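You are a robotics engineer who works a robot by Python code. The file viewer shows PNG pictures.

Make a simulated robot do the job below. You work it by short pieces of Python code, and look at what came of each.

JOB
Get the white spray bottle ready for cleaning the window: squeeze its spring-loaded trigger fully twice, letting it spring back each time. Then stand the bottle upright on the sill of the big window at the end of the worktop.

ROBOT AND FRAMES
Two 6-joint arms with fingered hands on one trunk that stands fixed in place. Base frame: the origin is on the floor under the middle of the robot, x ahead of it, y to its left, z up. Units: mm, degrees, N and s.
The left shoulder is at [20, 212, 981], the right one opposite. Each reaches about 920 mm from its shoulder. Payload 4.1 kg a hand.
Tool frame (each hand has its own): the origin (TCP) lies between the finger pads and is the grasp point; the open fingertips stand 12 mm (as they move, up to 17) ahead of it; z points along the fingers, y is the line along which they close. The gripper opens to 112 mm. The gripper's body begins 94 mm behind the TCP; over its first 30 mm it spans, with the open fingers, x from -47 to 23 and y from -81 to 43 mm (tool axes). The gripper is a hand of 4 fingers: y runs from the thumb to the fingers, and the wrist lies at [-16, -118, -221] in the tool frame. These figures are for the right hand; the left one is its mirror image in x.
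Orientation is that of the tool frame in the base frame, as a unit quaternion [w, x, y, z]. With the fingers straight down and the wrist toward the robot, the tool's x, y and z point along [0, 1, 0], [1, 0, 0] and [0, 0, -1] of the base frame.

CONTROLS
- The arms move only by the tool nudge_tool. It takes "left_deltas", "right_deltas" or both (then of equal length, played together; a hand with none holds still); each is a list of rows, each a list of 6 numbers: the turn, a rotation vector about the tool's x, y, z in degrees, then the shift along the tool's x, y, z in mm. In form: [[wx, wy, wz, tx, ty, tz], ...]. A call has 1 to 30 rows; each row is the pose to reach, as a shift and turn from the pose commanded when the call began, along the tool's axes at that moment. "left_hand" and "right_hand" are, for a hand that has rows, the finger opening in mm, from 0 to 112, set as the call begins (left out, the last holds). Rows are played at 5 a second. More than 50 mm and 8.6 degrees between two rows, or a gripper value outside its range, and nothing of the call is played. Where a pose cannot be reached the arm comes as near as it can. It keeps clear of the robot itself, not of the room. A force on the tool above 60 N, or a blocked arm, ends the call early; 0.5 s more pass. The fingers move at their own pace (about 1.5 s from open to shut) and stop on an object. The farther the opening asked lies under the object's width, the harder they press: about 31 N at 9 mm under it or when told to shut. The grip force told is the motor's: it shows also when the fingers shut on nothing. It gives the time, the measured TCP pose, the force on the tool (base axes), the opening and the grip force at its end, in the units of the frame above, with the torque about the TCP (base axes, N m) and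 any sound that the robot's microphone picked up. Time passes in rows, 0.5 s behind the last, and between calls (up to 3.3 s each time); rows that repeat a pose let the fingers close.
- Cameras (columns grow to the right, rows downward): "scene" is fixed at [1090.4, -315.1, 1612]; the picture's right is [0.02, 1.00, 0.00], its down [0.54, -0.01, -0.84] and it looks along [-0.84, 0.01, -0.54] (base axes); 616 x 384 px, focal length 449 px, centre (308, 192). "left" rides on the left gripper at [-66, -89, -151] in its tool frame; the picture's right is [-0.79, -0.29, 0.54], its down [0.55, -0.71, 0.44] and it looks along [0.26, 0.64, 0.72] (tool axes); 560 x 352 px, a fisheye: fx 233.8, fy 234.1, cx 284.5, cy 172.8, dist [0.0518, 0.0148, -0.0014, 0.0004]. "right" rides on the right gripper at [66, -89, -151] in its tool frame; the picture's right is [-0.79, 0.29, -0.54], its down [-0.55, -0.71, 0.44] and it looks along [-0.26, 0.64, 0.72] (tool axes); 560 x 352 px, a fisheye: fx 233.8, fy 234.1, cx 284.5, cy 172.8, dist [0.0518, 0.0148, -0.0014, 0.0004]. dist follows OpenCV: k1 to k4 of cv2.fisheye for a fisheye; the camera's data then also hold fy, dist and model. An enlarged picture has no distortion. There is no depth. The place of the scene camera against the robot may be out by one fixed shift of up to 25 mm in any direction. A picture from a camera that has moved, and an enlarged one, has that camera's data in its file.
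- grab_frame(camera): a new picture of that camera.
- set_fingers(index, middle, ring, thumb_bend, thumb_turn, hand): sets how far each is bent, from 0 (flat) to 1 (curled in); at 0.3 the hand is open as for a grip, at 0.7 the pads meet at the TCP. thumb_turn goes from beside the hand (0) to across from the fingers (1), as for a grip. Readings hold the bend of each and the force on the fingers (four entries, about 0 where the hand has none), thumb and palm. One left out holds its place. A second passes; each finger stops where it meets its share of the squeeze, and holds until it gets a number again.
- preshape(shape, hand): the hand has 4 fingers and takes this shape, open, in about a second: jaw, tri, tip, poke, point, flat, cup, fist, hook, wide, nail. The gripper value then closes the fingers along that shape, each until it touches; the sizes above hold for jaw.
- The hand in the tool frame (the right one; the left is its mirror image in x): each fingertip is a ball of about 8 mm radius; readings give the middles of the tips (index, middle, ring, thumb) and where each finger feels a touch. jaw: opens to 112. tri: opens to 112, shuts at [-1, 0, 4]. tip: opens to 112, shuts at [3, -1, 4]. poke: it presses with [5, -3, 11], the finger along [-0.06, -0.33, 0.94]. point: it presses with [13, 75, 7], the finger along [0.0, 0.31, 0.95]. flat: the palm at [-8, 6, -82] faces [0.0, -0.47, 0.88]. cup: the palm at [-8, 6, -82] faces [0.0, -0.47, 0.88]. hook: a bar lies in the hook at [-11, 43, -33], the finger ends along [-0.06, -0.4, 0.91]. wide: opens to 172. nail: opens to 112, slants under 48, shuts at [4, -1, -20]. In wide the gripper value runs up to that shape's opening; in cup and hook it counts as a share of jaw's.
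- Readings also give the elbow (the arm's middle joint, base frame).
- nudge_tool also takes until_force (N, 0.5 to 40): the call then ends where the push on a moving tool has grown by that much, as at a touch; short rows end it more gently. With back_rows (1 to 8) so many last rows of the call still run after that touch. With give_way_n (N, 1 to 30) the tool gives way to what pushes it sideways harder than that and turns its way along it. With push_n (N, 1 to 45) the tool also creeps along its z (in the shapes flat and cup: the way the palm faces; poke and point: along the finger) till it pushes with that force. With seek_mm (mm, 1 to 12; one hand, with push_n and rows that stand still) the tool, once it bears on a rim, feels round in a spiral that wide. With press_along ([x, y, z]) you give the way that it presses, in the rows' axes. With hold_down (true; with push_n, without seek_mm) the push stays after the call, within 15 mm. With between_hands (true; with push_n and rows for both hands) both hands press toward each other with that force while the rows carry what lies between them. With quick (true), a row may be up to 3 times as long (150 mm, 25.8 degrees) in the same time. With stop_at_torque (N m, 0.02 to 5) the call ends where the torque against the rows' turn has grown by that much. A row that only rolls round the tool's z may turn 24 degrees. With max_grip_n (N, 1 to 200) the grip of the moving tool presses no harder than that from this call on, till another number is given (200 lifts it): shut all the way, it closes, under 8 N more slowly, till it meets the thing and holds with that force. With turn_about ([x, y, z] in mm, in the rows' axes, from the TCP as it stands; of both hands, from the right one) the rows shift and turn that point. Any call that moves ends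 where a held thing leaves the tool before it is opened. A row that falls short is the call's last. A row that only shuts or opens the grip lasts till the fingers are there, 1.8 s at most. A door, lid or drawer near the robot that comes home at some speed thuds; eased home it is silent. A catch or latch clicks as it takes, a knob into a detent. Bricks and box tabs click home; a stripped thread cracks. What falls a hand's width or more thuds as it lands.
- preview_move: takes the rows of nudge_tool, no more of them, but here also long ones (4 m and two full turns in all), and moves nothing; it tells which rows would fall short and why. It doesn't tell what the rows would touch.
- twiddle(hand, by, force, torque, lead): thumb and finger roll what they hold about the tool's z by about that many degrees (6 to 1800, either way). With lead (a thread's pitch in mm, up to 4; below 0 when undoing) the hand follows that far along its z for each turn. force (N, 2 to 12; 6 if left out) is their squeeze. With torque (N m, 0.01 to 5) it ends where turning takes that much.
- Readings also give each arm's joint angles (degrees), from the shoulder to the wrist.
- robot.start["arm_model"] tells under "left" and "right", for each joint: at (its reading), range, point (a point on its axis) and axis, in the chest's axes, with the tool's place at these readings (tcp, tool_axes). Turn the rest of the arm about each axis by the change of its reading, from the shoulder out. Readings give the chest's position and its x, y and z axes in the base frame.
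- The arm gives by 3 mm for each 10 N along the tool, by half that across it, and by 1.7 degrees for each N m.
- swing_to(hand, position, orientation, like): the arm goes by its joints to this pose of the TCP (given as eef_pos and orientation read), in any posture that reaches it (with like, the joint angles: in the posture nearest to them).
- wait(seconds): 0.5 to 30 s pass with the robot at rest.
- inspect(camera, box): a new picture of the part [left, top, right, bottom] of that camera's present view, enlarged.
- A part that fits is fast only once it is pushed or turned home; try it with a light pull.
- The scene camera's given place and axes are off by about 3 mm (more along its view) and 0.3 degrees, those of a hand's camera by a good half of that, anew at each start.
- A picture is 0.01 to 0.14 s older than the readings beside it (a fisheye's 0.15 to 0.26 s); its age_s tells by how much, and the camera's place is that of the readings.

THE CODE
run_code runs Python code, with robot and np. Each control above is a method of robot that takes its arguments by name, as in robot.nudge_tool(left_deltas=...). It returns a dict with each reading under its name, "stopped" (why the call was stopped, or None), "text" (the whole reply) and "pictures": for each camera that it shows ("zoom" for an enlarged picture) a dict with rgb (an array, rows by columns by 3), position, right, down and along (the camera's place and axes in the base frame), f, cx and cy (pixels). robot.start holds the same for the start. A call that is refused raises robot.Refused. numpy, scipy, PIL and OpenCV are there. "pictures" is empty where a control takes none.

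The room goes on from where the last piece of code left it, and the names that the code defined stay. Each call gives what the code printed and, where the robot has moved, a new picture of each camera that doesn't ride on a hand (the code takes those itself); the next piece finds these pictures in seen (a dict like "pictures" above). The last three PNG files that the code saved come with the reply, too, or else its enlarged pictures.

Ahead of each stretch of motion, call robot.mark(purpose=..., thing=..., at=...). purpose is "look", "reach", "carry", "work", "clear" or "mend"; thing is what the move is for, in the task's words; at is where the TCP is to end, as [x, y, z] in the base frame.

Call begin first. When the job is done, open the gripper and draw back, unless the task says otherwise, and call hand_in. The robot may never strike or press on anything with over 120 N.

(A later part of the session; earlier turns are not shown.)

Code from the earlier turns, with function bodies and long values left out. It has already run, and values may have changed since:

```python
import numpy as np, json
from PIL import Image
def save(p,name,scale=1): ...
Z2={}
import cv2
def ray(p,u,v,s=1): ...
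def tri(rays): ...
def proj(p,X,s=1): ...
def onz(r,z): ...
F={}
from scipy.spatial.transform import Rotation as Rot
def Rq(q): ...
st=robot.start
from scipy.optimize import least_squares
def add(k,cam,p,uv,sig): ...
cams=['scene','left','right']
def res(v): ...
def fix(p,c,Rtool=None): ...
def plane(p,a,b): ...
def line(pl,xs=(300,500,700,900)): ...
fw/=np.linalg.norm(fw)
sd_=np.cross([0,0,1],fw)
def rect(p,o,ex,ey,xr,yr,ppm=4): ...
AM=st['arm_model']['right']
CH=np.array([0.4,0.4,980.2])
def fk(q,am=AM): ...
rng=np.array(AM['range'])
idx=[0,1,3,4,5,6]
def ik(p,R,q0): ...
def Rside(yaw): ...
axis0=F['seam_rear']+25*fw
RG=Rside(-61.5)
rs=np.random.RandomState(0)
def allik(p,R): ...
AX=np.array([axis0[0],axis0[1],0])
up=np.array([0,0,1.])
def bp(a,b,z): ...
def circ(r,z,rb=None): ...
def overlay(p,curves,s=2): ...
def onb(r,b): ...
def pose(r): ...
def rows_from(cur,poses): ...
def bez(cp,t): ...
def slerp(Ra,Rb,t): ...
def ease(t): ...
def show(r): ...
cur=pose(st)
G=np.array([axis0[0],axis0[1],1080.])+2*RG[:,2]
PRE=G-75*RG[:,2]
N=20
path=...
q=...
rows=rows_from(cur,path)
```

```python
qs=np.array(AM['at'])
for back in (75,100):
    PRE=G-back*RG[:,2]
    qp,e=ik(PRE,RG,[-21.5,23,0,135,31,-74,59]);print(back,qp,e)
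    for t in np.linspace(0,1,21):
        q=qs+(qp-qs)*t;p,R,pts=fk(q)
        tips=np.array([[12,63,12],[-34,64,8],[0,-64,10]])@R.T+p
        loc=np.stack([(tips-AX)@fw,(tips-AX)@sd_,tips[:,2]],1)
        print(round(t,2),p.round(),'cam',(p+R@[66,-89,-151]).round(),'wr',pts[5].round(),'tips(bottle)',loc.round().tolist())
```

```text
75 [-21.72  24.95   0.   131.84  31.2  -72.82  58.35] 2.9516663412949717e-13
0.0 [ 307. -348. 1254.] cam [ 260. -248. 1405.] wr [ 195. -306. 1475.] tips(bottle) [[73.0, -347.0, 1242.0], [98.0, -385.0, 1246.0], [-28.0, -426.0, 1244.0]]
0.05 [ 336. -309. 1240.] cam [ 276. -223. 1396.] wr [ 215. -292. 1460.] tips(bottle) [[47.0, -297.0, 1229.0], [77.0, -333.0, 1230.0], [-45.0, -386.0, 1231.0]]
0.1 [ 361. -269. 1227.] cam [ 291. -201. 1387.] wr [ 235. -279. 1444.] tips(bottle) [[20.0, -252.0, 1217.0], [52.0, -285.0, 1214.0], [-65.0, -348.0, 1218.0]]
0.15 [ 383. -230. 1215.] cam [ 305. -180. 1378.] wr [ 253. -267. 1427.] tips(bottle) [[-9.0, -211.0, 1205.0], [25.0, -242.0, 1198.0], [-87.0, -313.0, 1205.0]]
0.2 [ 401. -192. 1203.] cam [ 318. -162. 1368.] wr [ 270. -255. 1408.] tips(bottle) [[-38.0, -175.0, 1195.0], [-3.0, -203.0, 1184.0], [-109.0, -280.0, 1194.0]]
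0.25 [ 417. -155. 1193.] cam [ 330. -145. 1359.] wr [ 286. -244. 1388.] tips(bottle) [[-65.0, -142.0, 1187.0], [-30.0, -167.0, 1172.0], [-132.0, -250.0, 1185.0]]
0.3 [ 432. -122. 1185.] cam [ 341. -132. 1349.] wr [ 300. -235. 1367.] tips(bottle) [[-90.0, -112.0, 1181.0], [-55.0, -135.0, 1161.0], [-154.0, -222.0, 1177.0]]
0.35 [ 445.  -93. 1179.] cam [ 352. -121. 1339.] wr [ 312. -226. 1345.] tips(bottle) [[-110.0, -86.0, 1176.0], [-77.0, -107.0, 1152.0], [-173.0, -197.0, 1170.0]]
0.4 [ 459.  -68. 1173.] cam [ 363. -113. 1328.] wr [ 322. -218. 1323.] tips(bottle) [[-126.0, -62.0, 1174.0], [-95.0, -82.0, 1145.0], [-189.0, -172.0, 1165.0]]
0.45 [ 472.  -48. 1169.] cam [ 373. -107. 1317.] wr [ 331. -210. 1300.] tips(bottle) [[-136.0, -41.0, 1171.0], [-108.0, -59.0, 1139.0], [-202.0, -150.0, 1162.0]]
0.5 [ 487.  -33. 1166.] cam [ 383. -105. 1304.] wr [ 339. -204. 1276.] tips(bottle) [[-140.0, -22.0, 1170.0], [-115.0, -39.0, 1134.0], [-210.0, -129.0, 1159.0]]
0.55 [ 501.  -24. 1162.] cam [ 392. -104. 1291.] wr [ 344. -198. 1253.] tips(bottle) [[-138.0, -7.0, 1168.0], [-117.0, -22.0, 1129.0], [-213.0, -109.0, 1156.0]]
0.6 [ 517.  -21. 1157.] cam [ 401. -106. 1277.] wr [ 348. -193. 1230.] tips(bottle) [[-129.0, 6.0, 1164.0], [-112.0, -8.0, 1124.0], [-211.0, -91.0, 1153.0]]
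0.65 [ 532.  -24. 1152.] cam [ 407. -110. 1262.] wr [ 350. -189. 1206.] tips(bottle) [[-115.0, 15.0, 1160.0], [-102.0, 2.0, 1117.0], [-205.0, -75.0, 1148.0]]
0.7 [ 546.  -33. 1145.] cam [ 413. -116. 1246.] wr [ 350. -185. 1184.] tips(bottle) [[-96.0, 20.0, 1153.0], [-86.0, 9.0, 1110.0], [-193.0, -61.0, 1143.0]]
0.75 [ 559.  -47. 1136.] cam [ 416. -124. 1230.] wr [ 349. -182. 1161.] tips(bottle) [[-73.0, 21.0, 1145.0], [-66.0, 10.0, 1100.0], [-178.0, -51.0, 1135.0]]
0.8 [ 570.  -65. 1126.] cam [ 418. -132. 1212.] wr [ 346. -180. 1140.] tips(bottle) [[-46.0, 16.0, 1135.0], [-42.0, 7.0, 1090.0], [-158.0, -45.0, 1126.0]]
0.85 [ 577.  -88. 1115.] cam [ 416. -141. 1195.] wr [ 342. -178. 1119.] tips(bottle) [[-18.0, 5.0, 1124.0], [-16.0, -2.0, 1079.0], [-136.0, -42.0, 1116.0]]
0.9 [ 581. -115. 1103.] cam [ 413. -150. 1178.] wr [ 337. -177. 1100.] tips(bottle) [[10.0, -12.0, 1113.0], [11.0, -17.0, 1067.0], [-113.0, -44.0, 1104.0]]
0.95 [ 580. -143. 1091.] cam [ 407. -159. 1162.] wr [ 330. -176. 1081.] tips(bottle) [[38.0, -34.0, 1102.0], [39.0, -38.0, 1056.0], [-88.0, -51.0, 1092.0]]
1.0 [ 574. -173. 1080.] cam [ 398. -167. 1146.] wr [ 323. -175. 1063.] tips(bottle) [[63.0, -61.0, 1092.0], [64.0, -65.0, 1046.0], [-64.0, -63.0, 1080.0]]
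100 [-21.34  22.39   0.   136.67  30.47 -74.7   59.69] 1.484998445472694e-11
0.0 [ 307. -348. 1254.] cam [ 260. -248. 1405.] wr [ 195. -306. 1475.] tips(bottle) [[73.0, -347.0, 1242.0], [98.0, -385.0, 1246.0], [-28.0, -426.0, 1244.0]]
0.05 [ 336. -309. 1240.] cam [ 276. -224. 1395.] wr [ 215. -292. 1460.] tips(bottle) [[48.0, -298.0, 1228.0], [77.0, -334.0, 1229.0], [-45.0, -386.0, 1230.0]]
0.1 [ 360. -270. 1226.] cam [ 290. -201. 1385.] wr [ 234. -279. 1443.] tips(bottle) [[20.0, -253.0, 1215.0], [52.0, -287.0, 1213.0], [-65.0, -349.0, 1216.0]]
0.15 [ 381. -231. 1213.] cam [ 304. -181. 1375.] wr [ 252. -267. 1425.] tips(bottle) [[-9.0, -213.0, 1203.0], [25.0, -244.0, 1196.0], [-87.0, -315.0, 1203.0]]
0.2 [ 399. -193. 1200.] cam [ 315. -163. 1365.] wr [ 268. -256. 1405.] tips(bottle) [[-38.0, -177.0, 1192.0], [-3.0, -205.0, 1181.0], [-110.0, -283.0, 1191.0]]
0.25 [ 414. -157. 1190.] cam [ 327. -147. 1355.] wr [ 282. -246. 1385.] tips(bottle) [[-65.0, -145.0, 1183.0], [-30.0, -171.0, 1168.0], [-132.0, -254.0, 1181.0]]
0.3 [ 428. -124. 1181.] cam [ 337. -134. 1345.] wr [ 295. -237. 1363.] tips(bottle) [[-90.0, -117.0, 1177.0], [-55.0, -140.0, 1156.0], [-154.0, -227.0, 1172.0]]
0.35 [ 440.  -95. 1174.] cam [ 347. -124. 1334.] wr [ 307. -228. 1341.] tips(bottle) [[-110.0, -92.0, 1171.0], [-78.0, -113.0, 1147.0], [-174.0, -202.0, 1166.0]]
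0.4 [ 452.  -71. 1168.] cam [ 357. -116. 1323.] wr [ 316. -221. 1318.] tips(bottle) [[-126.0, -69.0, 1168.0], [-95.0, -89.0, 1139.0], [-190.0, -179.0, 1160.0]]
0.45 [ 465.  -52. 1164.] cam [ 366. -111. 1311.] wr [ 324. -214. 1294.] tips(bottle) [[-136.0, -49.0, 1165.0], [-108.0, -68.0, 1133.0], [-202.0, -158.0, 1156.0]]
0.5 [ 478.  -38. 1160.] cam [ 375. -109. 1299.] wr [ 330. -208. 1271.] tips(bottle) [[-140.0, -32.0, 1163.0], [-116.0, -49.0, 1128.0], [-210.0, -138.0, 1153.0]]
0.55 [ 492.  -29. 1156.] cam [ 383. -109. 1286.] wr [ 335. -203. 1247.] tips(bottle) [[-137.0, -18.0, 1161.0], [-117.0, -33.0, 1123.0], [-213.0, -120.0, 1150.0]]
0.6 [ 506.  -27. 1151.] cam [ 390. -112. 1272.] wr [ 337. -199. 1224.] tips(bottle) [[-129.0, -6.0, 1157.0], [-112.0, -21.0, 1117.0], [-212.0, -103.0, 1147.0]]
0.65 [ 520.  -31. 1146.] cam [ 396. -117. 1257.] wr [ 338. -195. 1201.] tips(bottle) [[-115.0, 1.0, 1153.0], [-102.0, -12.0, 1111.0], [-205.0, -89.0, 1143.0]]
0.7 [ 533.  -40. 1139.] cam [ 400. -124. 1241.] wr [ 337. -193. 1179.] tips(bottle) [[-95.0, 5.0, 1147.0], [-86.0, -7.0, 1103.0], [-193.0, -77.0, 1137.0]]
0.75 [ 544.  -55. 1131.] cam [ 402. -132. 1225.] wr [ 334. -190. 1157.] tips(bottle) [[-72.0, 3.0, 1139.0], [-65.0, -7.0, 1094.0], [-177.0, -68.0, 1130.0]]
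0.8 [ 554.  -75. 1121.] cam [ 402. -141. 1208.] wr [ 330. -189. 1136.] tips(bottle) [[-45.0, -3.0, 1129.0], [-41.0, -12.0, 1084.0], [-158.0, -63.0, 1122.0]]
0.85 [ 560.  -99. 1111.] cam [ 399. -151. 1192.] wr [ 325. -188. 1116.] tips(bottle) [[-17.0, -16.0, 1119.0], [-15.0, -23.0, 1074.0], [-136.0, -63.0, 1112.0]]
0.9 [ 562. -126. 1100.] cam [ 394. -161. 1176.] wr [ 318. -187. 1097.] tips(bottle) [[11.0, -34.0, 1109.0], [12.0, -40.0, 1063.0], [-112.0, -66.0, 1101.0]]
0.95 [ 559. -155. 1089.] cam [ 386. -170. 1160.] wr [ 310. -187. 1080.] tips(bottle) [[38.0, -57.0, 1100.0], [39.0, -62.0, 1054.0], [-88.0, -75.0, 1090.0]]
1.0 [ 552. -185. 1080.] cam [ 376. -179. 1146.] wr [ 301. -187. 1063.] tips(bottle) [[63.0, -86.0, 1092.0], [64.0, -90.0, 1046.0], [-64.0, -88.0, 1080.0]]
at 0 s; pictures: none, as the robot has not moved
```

```python
PRE=G-75*RG[:,2]
qp,e=ik(PRE,RG,[-21.5,23,0,135,31,-74,59])
p_s=fk(qs)[0]
def ikpos(p,qw,q0):
    def f(v):
        q=np.array([v[0],v[1],0,v[2],*qw]);return fk(q)[0]-p
    s=least_squares(f,[q0[0],q0[1],q0[3]]);v=s.x;return np.array([v[0],v[1],0,v[2],*qw])
N=22
q=qs.copy();path=[];Q=[]
for i in range(1,N+1):
    t=ease(i/N)
    p=bez([p_s,p_s+[110,30,-25],PRE-65*RG[:,2]+[0,0,15],PRE],t)
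    q=ikpos(p,qs[4:]+(qp[4:]-qs[4:])*t,q);Q.append(q)
    p,R,pts=fk(q);path.append((p,R))
    tips=np.array([[12,63,12],[-34,64,8],[0,-64,10]])@R.T+p
    print(i,p.round(),q.round(),'el',pts[3].round(),'wr',pts[5].round(),'cam',(p+R@[66,-89,-151]).round(),'b',((tips-AX)@sd_).round())
rows=rows_from(cur,path)
d=[(np.degrees(Rot.from_matrix(a[1].T@b[1]).magnitude()),np.linalg.norm(a[0]-b[0])) for a,b in zip([cur]+path[:-1],path)]
print(np.max(d,0))
print(robot.preview_move(right_deltas=rows)['text'])
```

```text
1 [ 309. -348. 1253.] [-37. -17.   0.  97. -48.  90.  55.] el [ -40. -379. 1309.] wr [ 195. -309. 1474.] cam [ 261. -249. 1405.] b [-345. -383. -424.]
2 [ 314. -346. 1252.] [-35. -18.   0.  97. -47.  87.  55.] el [ -43. -379. 1308.] wr [ 195. -316. 1471.] cam [ 262. -253. 1406.] b [-338. -376. -418.]
3 [ 323. -343. 1249.] [-33. -18.   0.  98. -45.  83.  55.] el [ -48. -378. 1308.] wr [ 196. -325. 1465.] cam [ 265. -259. 1406.] b [-328. -366. -408.]
4 [ 335. -338. 1245.] [-29. -19.   0.  99. -42.  77.  55.] el [ -54. -375. 1308.] wr [ 199. -336. 1456.] cam [ 270. -266. 1404.] b [-315. -352. -395.]
5 [ 349. -332. 1239.] [-25. -19.   0. 100. -38.  70.  55.] el [ -59. -371. 1309.] wr [ 202. -347. 1442.] cam [ 276. -273. 1400.] b [-298. -335. -379.]
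6 [ 366. -324. 1230.] [-21. -19.   0. 103. -34.  61.  55.] el [ -64. -366. 1310.] wr [ 208. -356. 1424.] cam [ 283. -279. 1392.] b [-280. -316. -360.]
7 [ 383. -314. 1220.] [-17. -19.   0. 106. -30.  52.  55.] el [ -66. -360. 1312.] wr [ 215. -363. 1400.] cam [ 292. -284. 1381.] b [-259. -294. -338.]
8 [ 402. -303. 1208.] [-13. -19.   0. 110. -25.  42.  56.] el [ -65. -354. 1315.] wr [ 223. -368. 1372.] cam [ 302. -288. 1365.] b [-238. -270. -314.]
9 [ 421. -290. 1194.] [ -9. -18.   0. 114. -20.  31.  56.] el [ -59. -349. 1319.] wr [ 232. -369. 1339.] cam [ 312. -290. 1346.] b [-215. -245. -289.]
10 [ 441. -276. 1179.] [ -7. -16.   0. 119. -14.  20.  56.] el [ -48. -345. 1323.] wr [ 242. -366. 1304.] cam [ 323. -291. 1324.] b [-193. -220. -263.]
11 [ 460. -261. 1163.] [ -6. -14.   0. 123.  -9.   9.  56.] el [ -32. -343. 1326.] wr [ 252. -358. 1267.] cam [ 335. -288. 1300.] b [-171. -195. -237.]
12 [ 478. -246. 1148.] [ -6. -10.   0. 127.  -3.  -2.  57.] el [ -11. -342. 1329.] wr [ 263. -344. 1232.] cam [ 346. -282. 1275.] b [-150. -172. -211.]
13 [ 496. -232. 1133.] [ -7.  -6.   0. 130.   2. -13.  57.] el [  15. -340. 1331.] wr [ 272. -327. 1199.] cam [ 356. -273. 1251.] b [-131. -149. -186.]
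14 [ 511. -219. 1119.] [ -8.  -2.   0. 133.   7. -24.  57.] el [  44. -336. 1332.] wr [ 281. -306. 1170.] cam [ 365. -261. 1229.] b [-114. -130. -162.]
15 [ 526. -208. 1108.] [-11.   3.   0. 134.  12. -34.  57.] el [  73. -329. 1331.] wr [ 289. -284. 1145.] cam [ 373. -246. 1210.] b [ -99. -113. -141.]
16 [ 538. -198. 1099.] [-13.   7.   0. 135.  17. -43.  58.] el [ 102. -318. 1329.] wr [ 296. -260. 1124.] cam [ 380. -231. 1193.] b [ -87.  -98. -121.]
17 [ 549. -189. 1092.] [-16.  12.   0. 135.  21. -51.  58.] el [ 129. -305. 1326.] wr [ 303. -238. 1107.] cam [ 385. -215. 1179.] b [ -78.  -87. -104.]
18 [ 558. -183. 1086.] [-18.  16.   0. 135.  24. -59.  58.] el [ 152. -291. 1321.] wr [ 309. -218. 1092.] cam [ 390. -200. 1168.] b [-71. -78. -90.]
19 [ 565. -179. 1083.] [-20.  20.   0. 134.  27. -65.  58.] el [ 171. -277. 1316.] wr [ 314. -200. 1080.] cam [ 393. -186. 1159.] b [-66. -72. -79.]
20 [ 570. -176. 1081.] [-21.  23.   0. 133.  29. -69.  58.] el [ 185. -266. 1312.] wr [ 319. -187. 1071.] cam [ 396. -176. 1152.] b [-63. -68. -70.]
21 [ 573. -174. 1080.] [-21.  24.   0. 132.  31. -72.  58.] el [ 194. -259. 1308.] wr [ 322. -178. 1065.] cam [ 398. -169. 1148.] b [-62. -66. -65.]
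22 [ 574. -173. 1080.] [-22.  25.   0. 132.  31. -73.  58.] el [ 197. -256. 1307.] wr [ 323. -175. 1063.] cam [ 398. -167. 1146.] b [-61. -65. -63.]
[ 7.38 28.7 ]
every row is in reach
right fingertips at the last pose, as now bent (base frame): [[608.0, -227.0, 1091.0], [608.0, -228.0, 1068.0], [605.0, -230.0, 1045.0], [545.0, -117.0, 1079.0]]
at 0 s; pictures: scene
```

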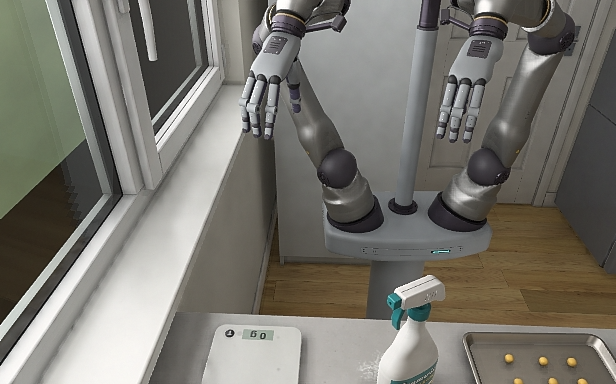

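```python
robot.mark(purpose="reach",thing="white spray bottle",at=[float(v) for v in G.round(1)])
r=robot.nudge_tool(right_deltas=rows)
cmd=path[-1]
print(r['text'])
pm,Rm=pose(r);print(pm-PRE,np.degrees(Rot.from_matrix(RG.T@Rm).as_rotvec()))
g=robot.grab_frame(camera='right');H1=g['pictures']['right'];save(H1,'right.png',2)
```

```text
t: 4.9
left_eef_pos: [320.9, -18.9, 1253.3]
left_orientation: [0.0, 0.86, 0.511, -0.001]
left_ft_force: [0.0, -0.1, 0.3]
left_ft_torque: [0.02, -0.04, 0.0]
left_gripper_width: 111.5
left_grasp_force: 0.1
left_shape: jaw
left_bend: [0.3, 0.3, 0.3, 0.3, 0.97]
left_finger forces: [0.1, 0.0, 0.0, 0.1, 0.0, 0.0]
left_fingertips: [[-12.3, 63.2, 3.9], [11.5, 64.5, 4.2], [33.9, 64.1, -0.6], [0.6, -63.8, 2.2]]
left_joint angles: [-65.6, 8.5, 0.0, 85.8, -30.2, 73.9, 36.7]
left_elbow: [55.2, 258.8, 1350.2]
right_eef_pos: [575.4, -174.5, 1079.5]
right_orientation: [-0.174, 0.686, 0.173, 0.685]
right_ft_force: [-0.4, 0.1, 0.1]
right_ft_torque: [-0.02, -0.05, 0.01]
right_gripper_width: 111.7
right_grasp_force: 0.0
right_shape: jaw
right_bend: [0.3, 0.3, 0.3, 0.3, 0.97]
right_finger forces: [0.0, 0.0, 0.0, 0.0, 0.0, 0.0]
right_fingertips: [[12.3, 62.7, 4.0], [-11.2, 64.0, 4.5], [-33.6, 63.9, 0.0], [0.0, -65.7, 2.3]]
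right_joint angles: [-21.5, 25.1, 0.0, 131.7, 31.1, -72.9, 58.4]
right_elbow: [198.6, -258.0, 1306.1]
right joints allow a turn about the tool's z of: [60.0, -260.0]
chest position: [0.5, 0.5, 980.2]
chest axes: [[1.0, 0.0, -0.0001], [0.0, 1.0, -0.0001], [0.0001, 0.0001, 1.0]]
[ 1.8 -1.2 -0.5] [-0.09 -0.06  0.1 ]
at 5 s; pictures: scene, right.png
```

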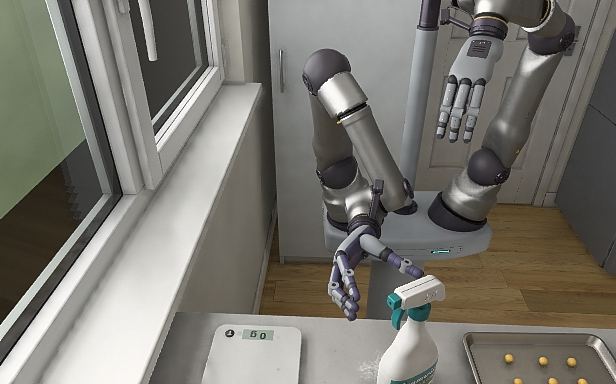

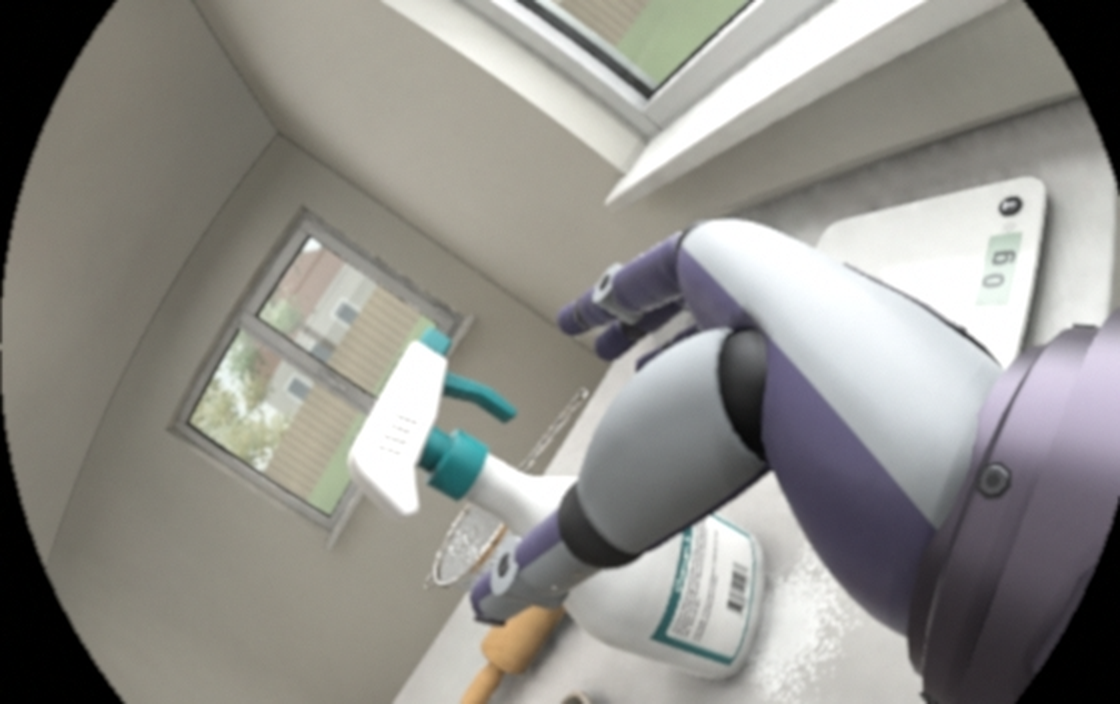

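```python
zr=robot.inspect(camera='right',box=[165,150,300,285])['pictures']['zoom'];H1z=fix(zr,'right',Rm)
trig=[bp(a,-6,z) for a,z in [(41,1123.5),(46.2,1101),(43.2,1082.3),(39.3,1082.3),(39.1,1104)]]
cur_=[circ(16.3,1089.5),circ(16.3,1106),circ(13.7,1070),trig]
Image.fromarray(overlay(H1z,cur_)).save('o_right.png')
Image.fromarray(rect(H1z,AX,fw,up,(-60,80),(1020,1170),6)).save('rect.png')
zs=robot.inspect(camera='scene',box=[315,225,455,345])['pictures']['zoom'];save(zs,'z_scene.png',2)
```

```text
at 5 s; pictures: o_right.png, rect.png, z_scene.png
```

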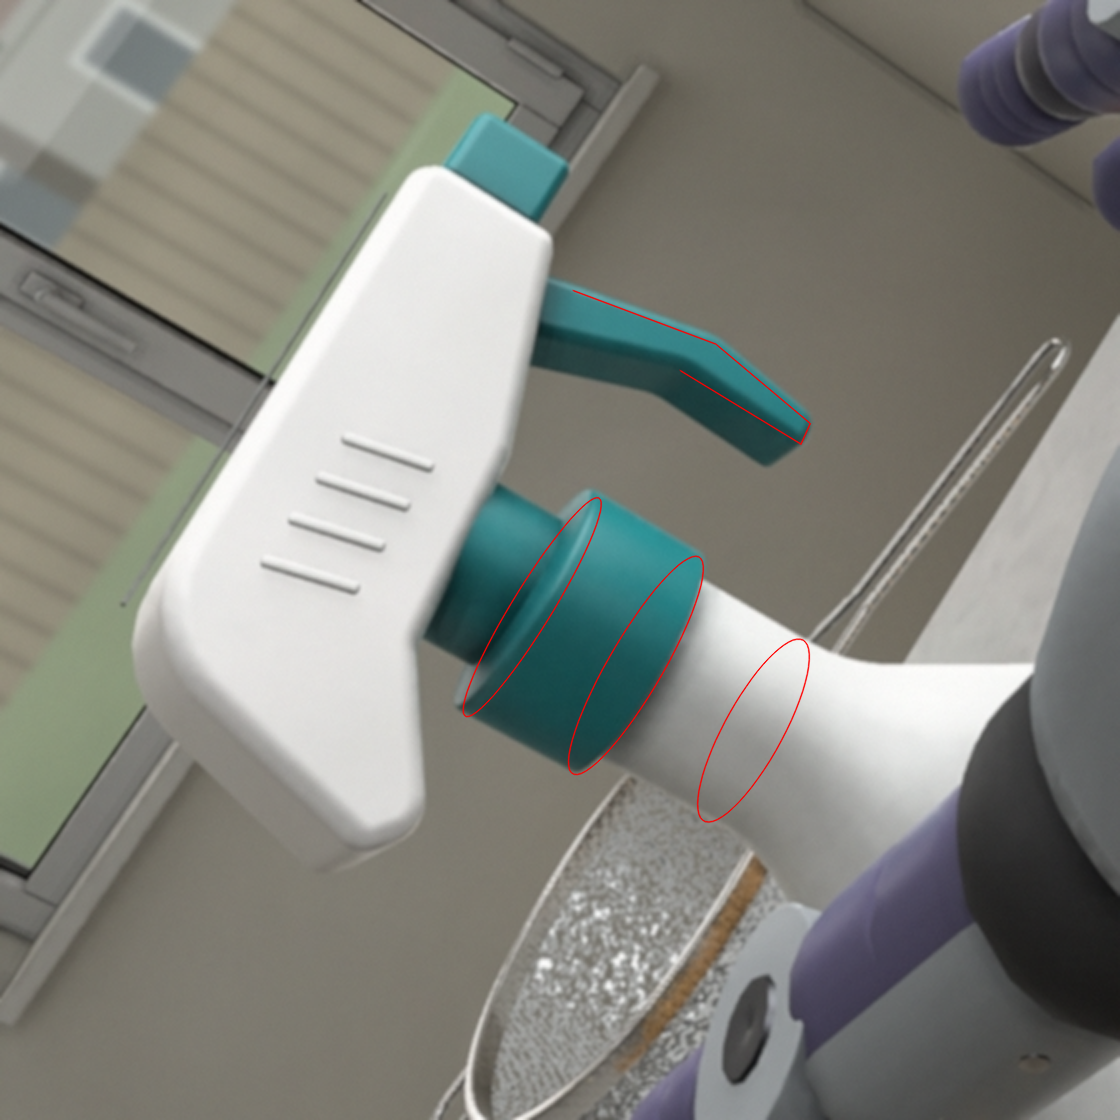

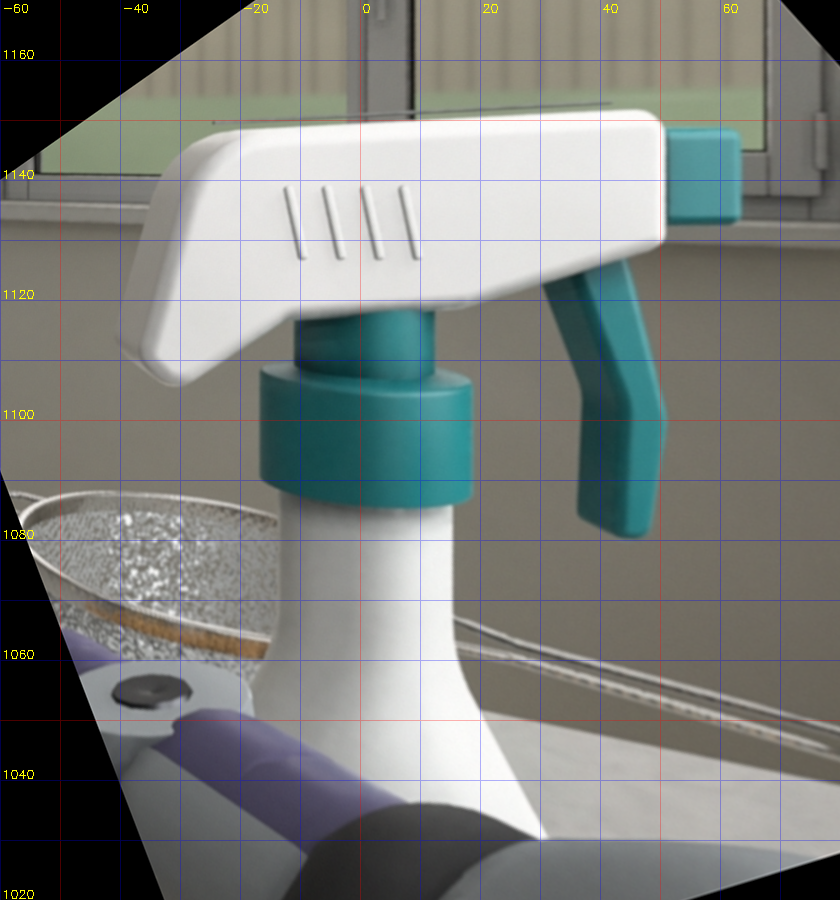

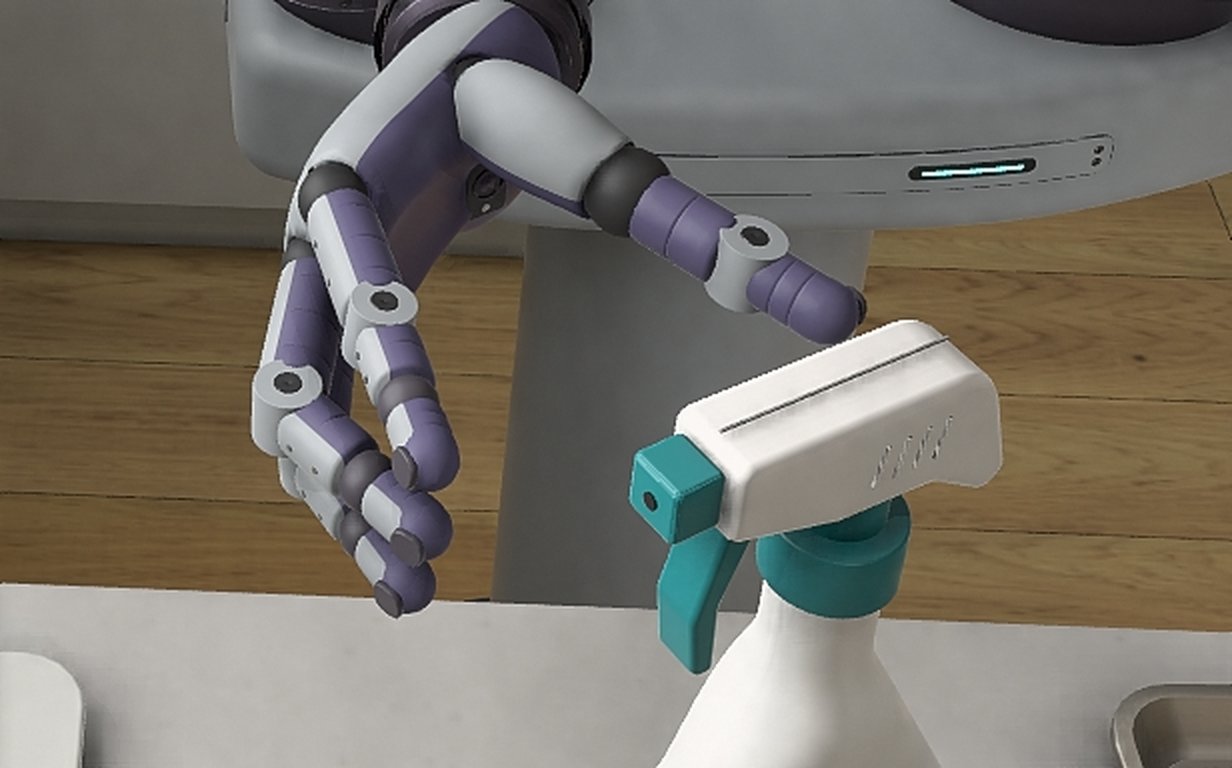

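```python
AX=AX+0.7*fw
Rg=RG@Rot.from_rotvec([0,0,np.radians(-7)]).as_matrix()
Gg=np.array([AX[0],AX[1],1076.8])
cur=(pm,Rm)
N=7
path=[(pm+(Gg-pm)*ease(i/N),slerp(Rm,Rg,min(1,ease(i/(N-1)) if i<N else 1))) for i in range(1,N+1)]
rows=rows_from(cur,path);print(np.array(rows))
pv=robot.preview_move(right_deltas=rows)['text'];print(pv)
if 'every row is in reach' in pv:
    robot.mark(purpose="reach",thing="white spray bottle",at=[float(v) for v in Gg.round(1)])
    r=robot.nudge_tool(right_deltas=rows);show(r)
    pm,Rm=pose(r);print(pm-Gg)
    zr=robot.inspect(camera='right',box=[140,90,340,320])['pictures']['zoom'];save(zr,'z_right.png',2)
    zs=robot.inspect(camera='scene',box=[360,255,470,355])['pictures']['zoom'];save(zs,'z_scene.png',2)
```

```text
[[ 0.01  0.   -0.53 -0.15 -0.07  3.99]
 [ 0.02  0.02 -1.84 -0.52 -0.26 14.27]
 [ 0.04  0.03 -3.55 -1.03 -0.52 28.34]
 [ 0.07  0.05 -5.26 -1.59 -0.8  43.66]
 [ 0.08  0.06 -6.57 -2.11 -1.06 57.72]
 [ 0.09  0.06 -7.1  -2.48 -1.25 68.01]
 [ 0.09  0.06 -7.1  -2.63 -1.32 71.99]]
every row is in reach
right fingertips at the last pose, as now bent (base frame): [[669.0, -190.0, 1097.0], [671.0, -193.0, 1074.0], [669.0, -198.0, 1051.0], [608.0, -82.0, 1069.0]]
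stopped None
t 6.6
right_eef_pos [636.2, -137.7, 1078.4]
right_orientation [-0.133, 0.672, 0.216, 0.696]
right_ft_force [0.4, -0.8, 1.2]
right_ft_torque [-0.02, 0.01, 0.0]
right_gripper_width 111.7
right_grasp_force 0.2
right_shape jaw
right_bend [0.3, 0.3, 0.3, 0.3, 0.97]
right_finger forces [0.0, 0.1, 0.0, 0.2, 0.1, 0.0]
right_fingertips [[12.3, 62.7, 4.0], [-11.2, 64.0, 4.5], [-33.6, 63.9, 0.0], [0.0, -65.7, 2.3]]
right_joint angles [-21.8, 34.6, 0.0, 118.6, 29.1, -73.3, 51.8]
right_elbow [243.6, -226.6, 1283.0]
[-1.89  1.38  1.6 ]
at 7 s; pictures: scene, z_right.png, z_scene.png
```

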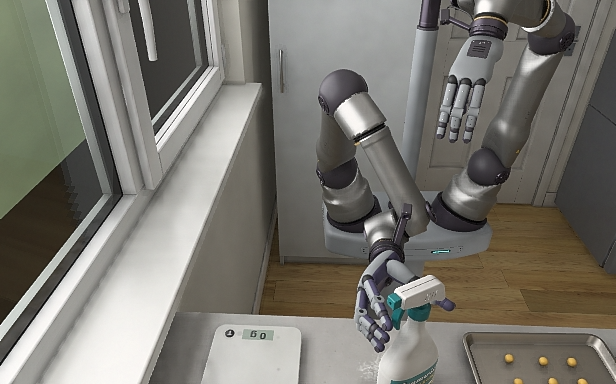

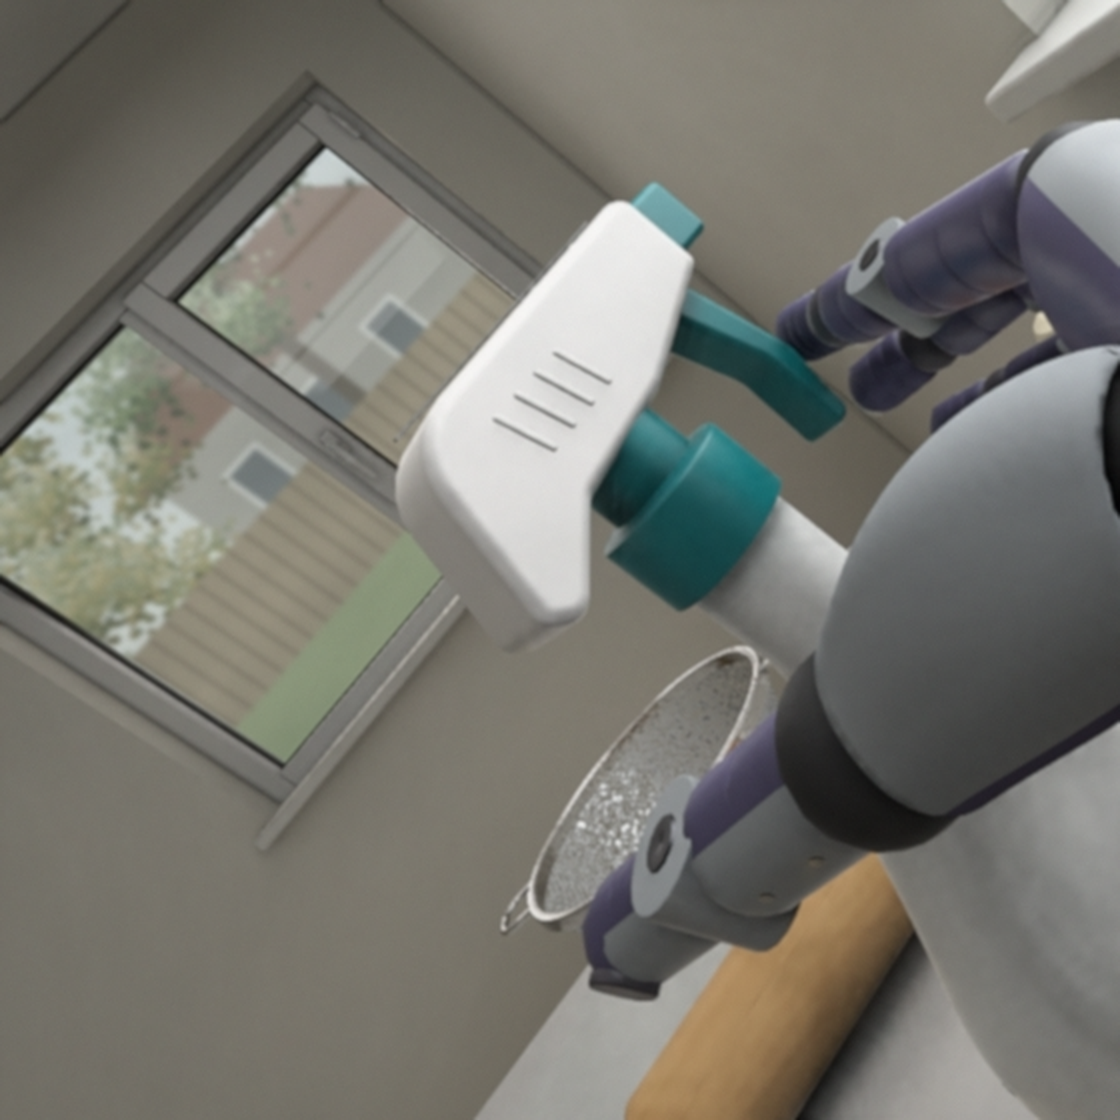

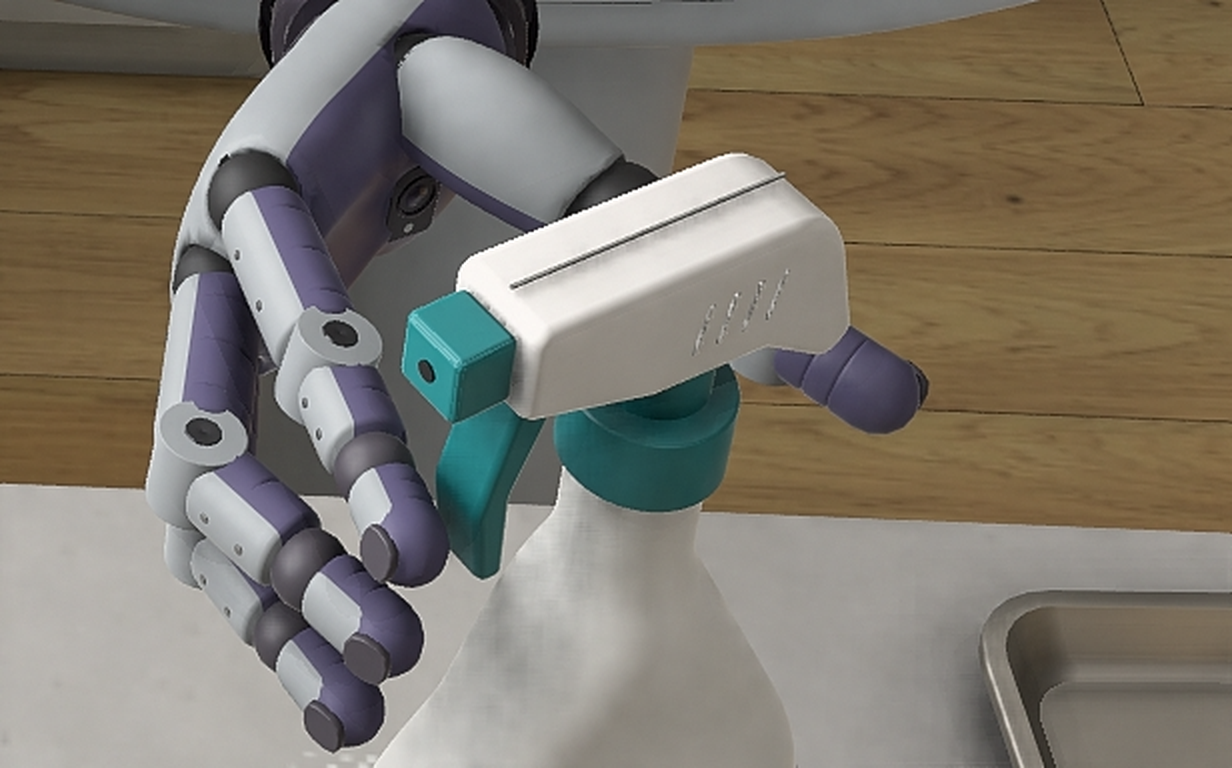

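```python
Zs=fix(zs,'scene');Zr=fix(zr,'right',Rm)
def loc(X): X=np.atleast_2d(X); return np.stack([(X-AX)@fw,(X-AX)@sd_,X[:,2]],1)
tips=np.array(r['right_fingertips'])@Rm.T+pm
print(loc(tips)); print(proj(Zs,tips,2)); print(proj(Zr,tips,2))
for k,uv in {'rib1top':(496,421),'rib1bot':(555,449),'rib4top':(556,353),'rib4bot':(610,382)}.items():
    o,d=ray(Zr,*uv,2);x=F[k];off=(np.eye(3)-np.outer(d,d))@(x-o);print(k,proj(Zr,x,2),uv,'hand true-minus-read',off@fw,off@sd_,off[2])
q=np.array(r['right_joint angles']);print(fk(q)[0],pm)
def balls(p,tips,s=2,rad=8.3):
    im=cv2.resize(p['rgb'].astype(np.uint8),None,fx=s,fy=s,interpolation=cv2.INTER_CUBIC)
    for t in tips:
        uv=proj(p,t,s)[0];rr=p['f']*s*rad/((t-p['position'])@p['along'])
        cv2.circle(im,(int(uv[0]),int(uv[1])),int(rr),(255,0,0),1,cv2.LINE_AA)
    return im
Image.fromarray(balls(Zs,tips)).save('o_scene.png');Image.fromarray(balls(Zr,tips)).save('o_right.png')
```

```text
[[  58.61    3.06 1098.27]
 [  62.76    3.65 1075.1 ]
 [  65.4    -0.75 1052.84]
 [ -67.33    1.19 1070.4 ]]
[[408.52 547.54]
 [380.94 642.63]
 [344.97 709.18]
 [882.94 391.61]]
[[808.01 327.21]
 [882.62 377.96]
 [961.45 419.49]
 [644.06 925.69]]
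rib1top [[506.62 402.83]] (496, 421) hand true-minus-read 2.9733772789084587 -1.6878136733210949 0.6202240031454944
rib1bot [[567.5  435.18]] (555, 449) hand true-minus-read 2.7120348479234835 -1.565820146379667 -0.12967651259330418
rib4top [[563.84 334.65]] (556, 353) hand true-minus-read 2.8134945335091013 -1.9814938563813227 1.045195995280701
rib4bot [[620.65 368.25]] (610, 382) hand true-minus-read 2.618399049672498 -1.8376275709348595 0.12133976444005558
[ 636.44 -137.31 1077.62] [ 636.2 -137.7 1078.4]
at 7 s; pictures: o_scene.png, o_right.png
```

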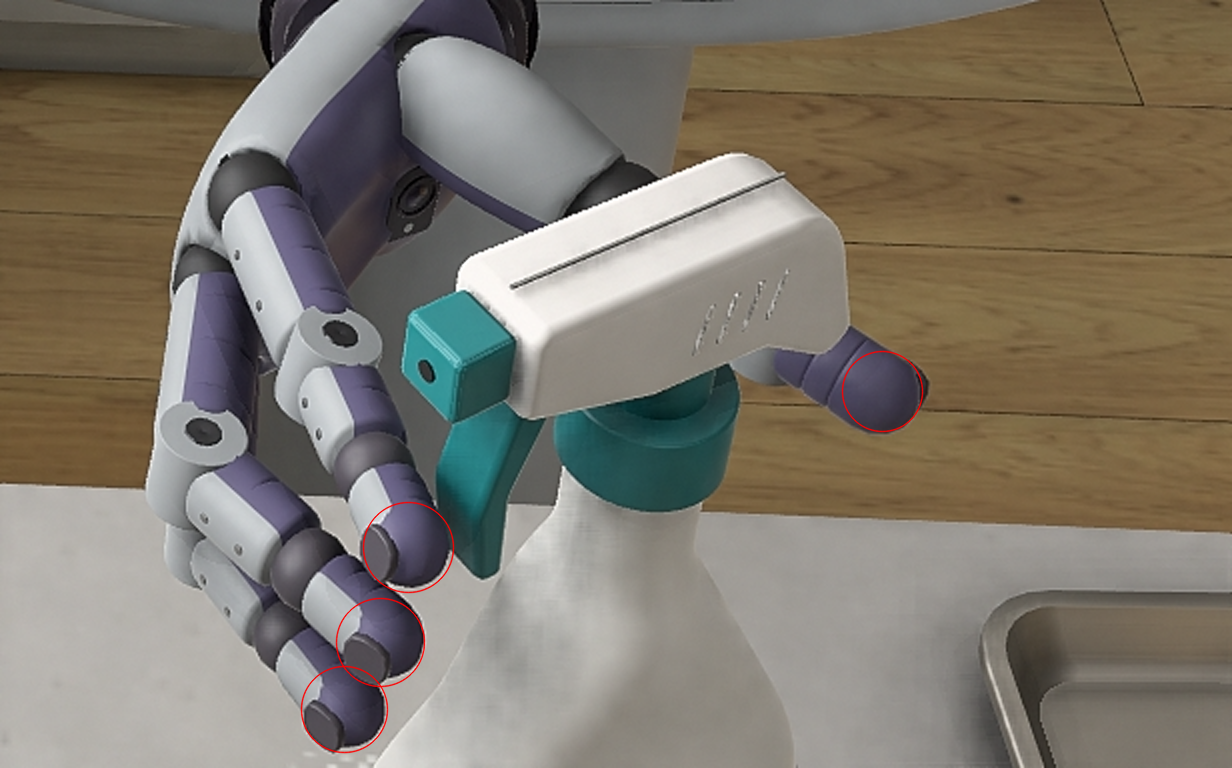

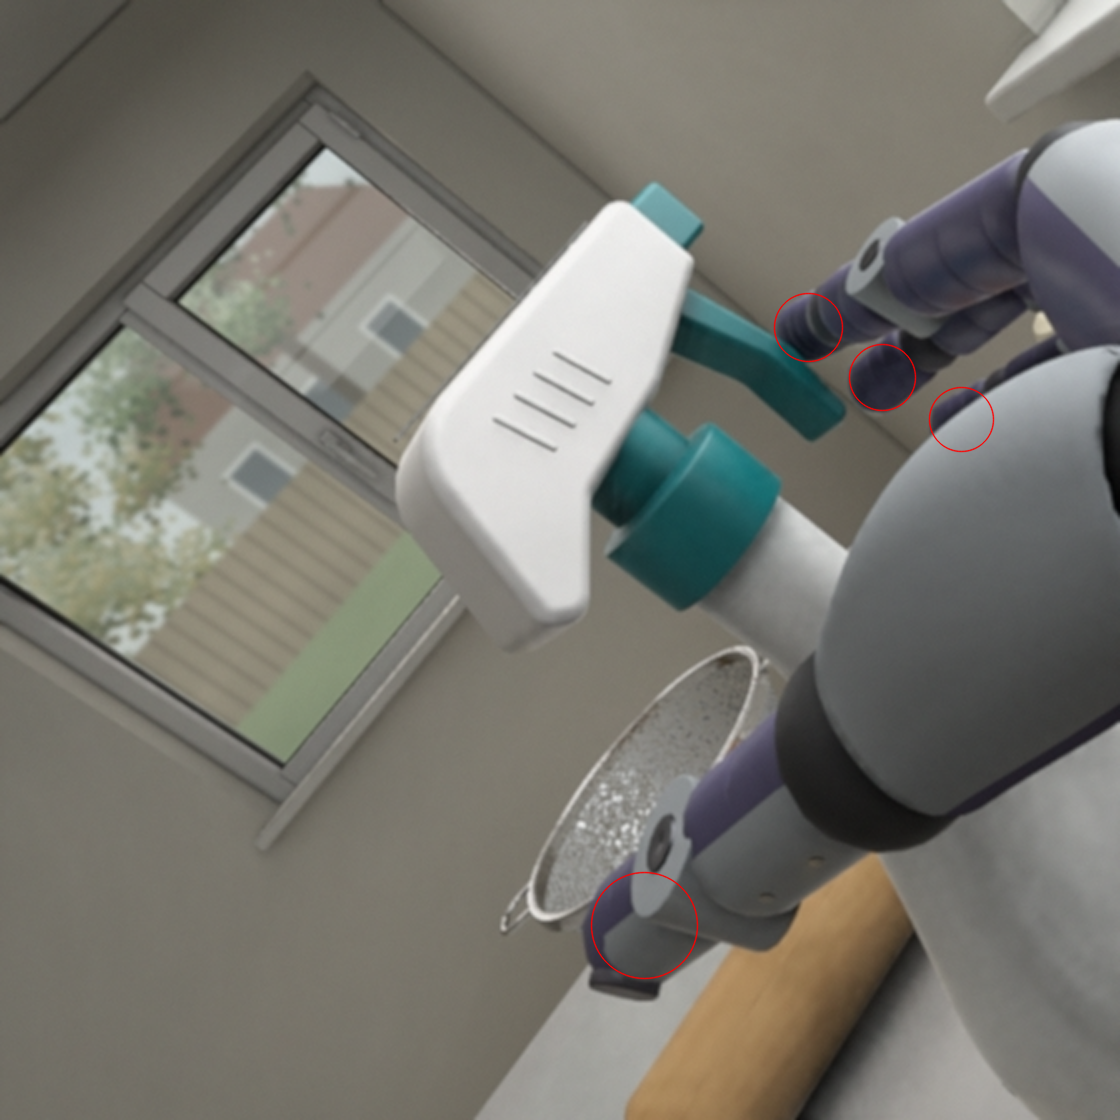

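```python
robot.mark(purpose="reach",thing="white spray bottle",at=[float(v) for v in (pm+Rm@[-2,0,2]).round(1)])
r=robot.nudge_tool(right_deltas=[[0,0,0,-2,0.3,2]])
r=robot.set_fingers(hand='right',middle=0.7,ring=0.53,thumb_bend=0.7)
print(r['text'][r['text'].find('right_eef'):])
def look(tag=''):
    zr=robot.inspect(camera='right',box=[140,90,340,320])['pictures']['zoom'];save(zr,'z_right%s.png'%tag,2)
    zs=robot.inspect(camera='scene',box=[360,255,470,355])['pictures']['zoom'];save(zs,'z_scene%s.png'%tag,2)
    return zr,zs
zr,zs=look()
```

```text
right_eef_pos: [638.1, -136.8, 1075.2]
right_orientation: [-0.134, 0.672, 0.214, 0.696]
right_ft_force: [-0.9, 2.4, -0.1]
right_mean force: [0.05, 0.56, 0.16]
right_ft_torque: [0.23, 0.01, -0.06]
right_gripper_width: 62.2
right_grasp_force: 11.5
right_shape: fingers
right_bend: [0.27, 0.56, 0.53, 0.73, 0.99]
right_finger forces: [6.8, 2.9, 0.1, 0.1, 12.1, 0.0]
right_fingertips: [[12.7, 67.9, 2.0], [-11.3, 26.3, 7.7], [-31.7, 33.2, -0.2], [7.7, -8.3, 4.9]]
right_touch: [[14.1, 58.0, -8.7], [-10.5, 21.6, 4.6], -, [5.2, -3.6, 2.1]]
right_joint angles: [-21.6, 35.1, 0.0, 118.3, 29.0, -73.3, 52.1]
right_elbow: [247.0, -225.7, 1277.4]
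chest position: [0.4, 0.4, 980.2]
chest axes: [[1.0, 0.0001, 0.0], [-0.0001, 1.0, 0.0], [0.0, 0.0, 1.0]]
at 8 s; pictures: scene, z_right.png, z_scene.png
```

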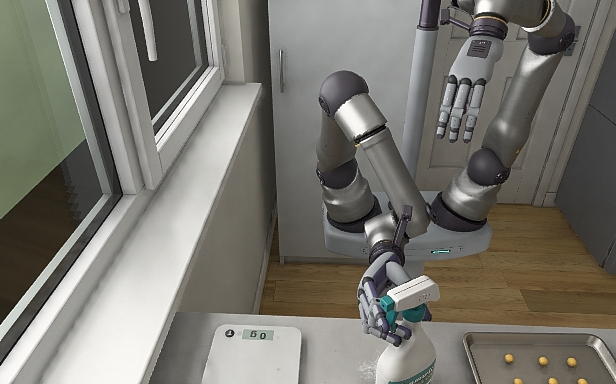

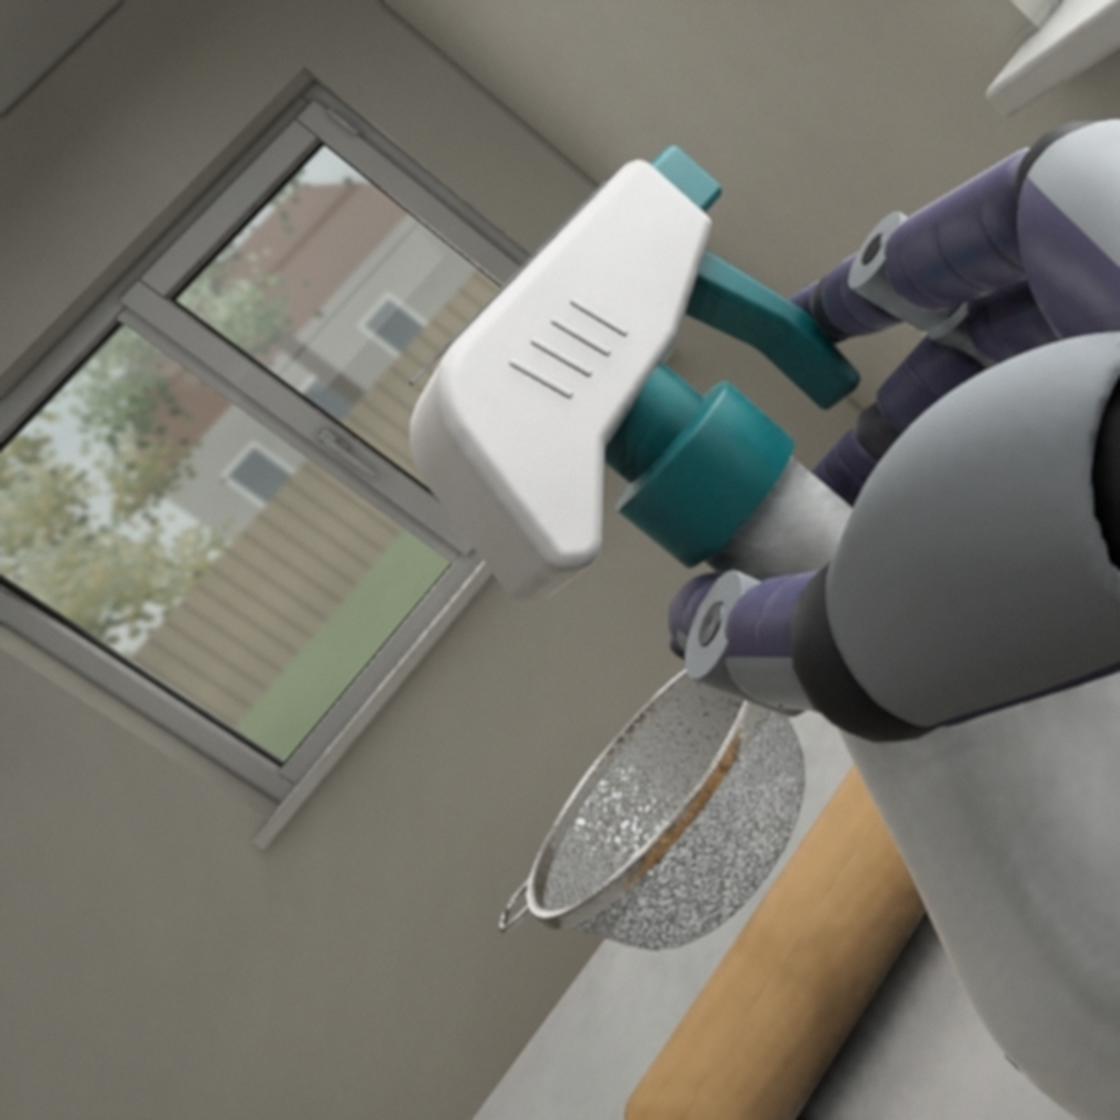

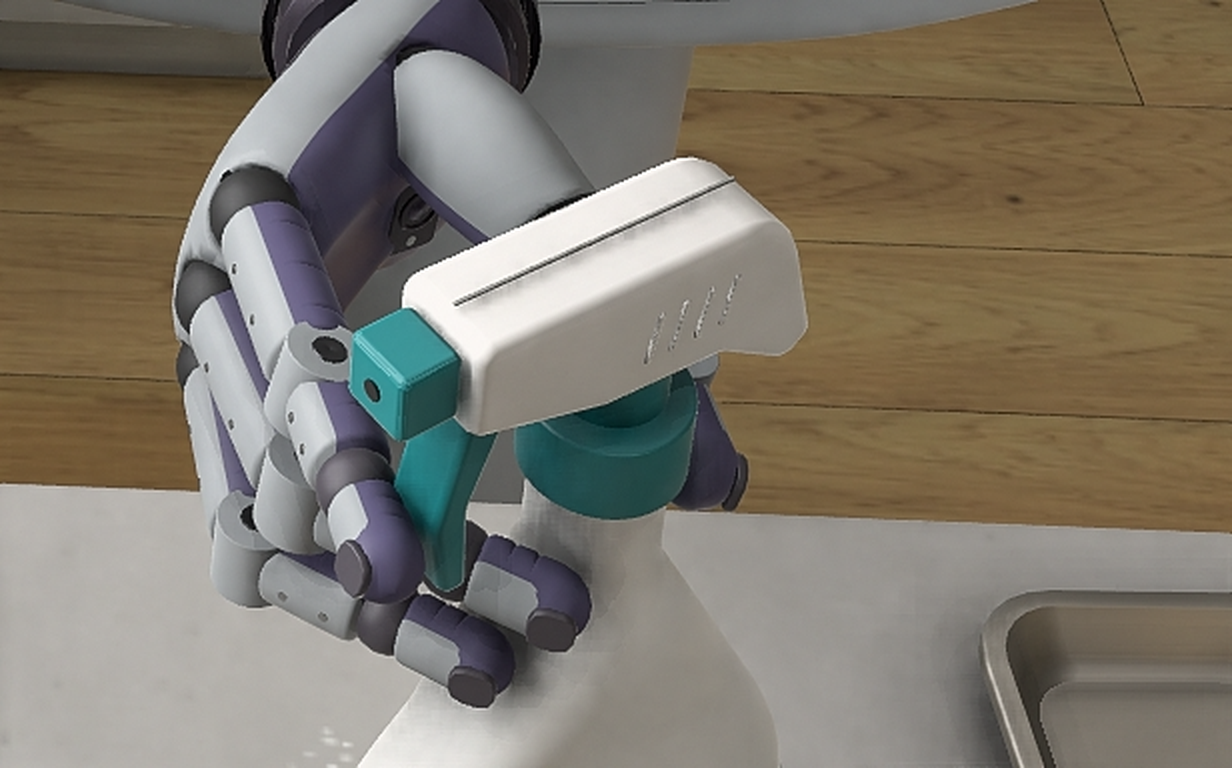

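```python
g=robot.grab_frame(camera='left');print(g['text'][:1500]);
zl=robot.inspect(camera='left',box=[225,80,345,200])['pictures']['zoom'];save(zl,'z_left.png',2)
zs2=robot.inspect(camera='scene',box=[380,280,440,345])['pictures']['zoom'];save(zs2,'z_scene2.png',2)
zr2=robot.inspect(camera='right',box=[240,120,320,215])['pictures']['zoom'];save(zr2,'z_right2.png',2)
```

```text
taken
at 8 s; pictures: z_left.png, z_scene2.png, z_right2.png
```

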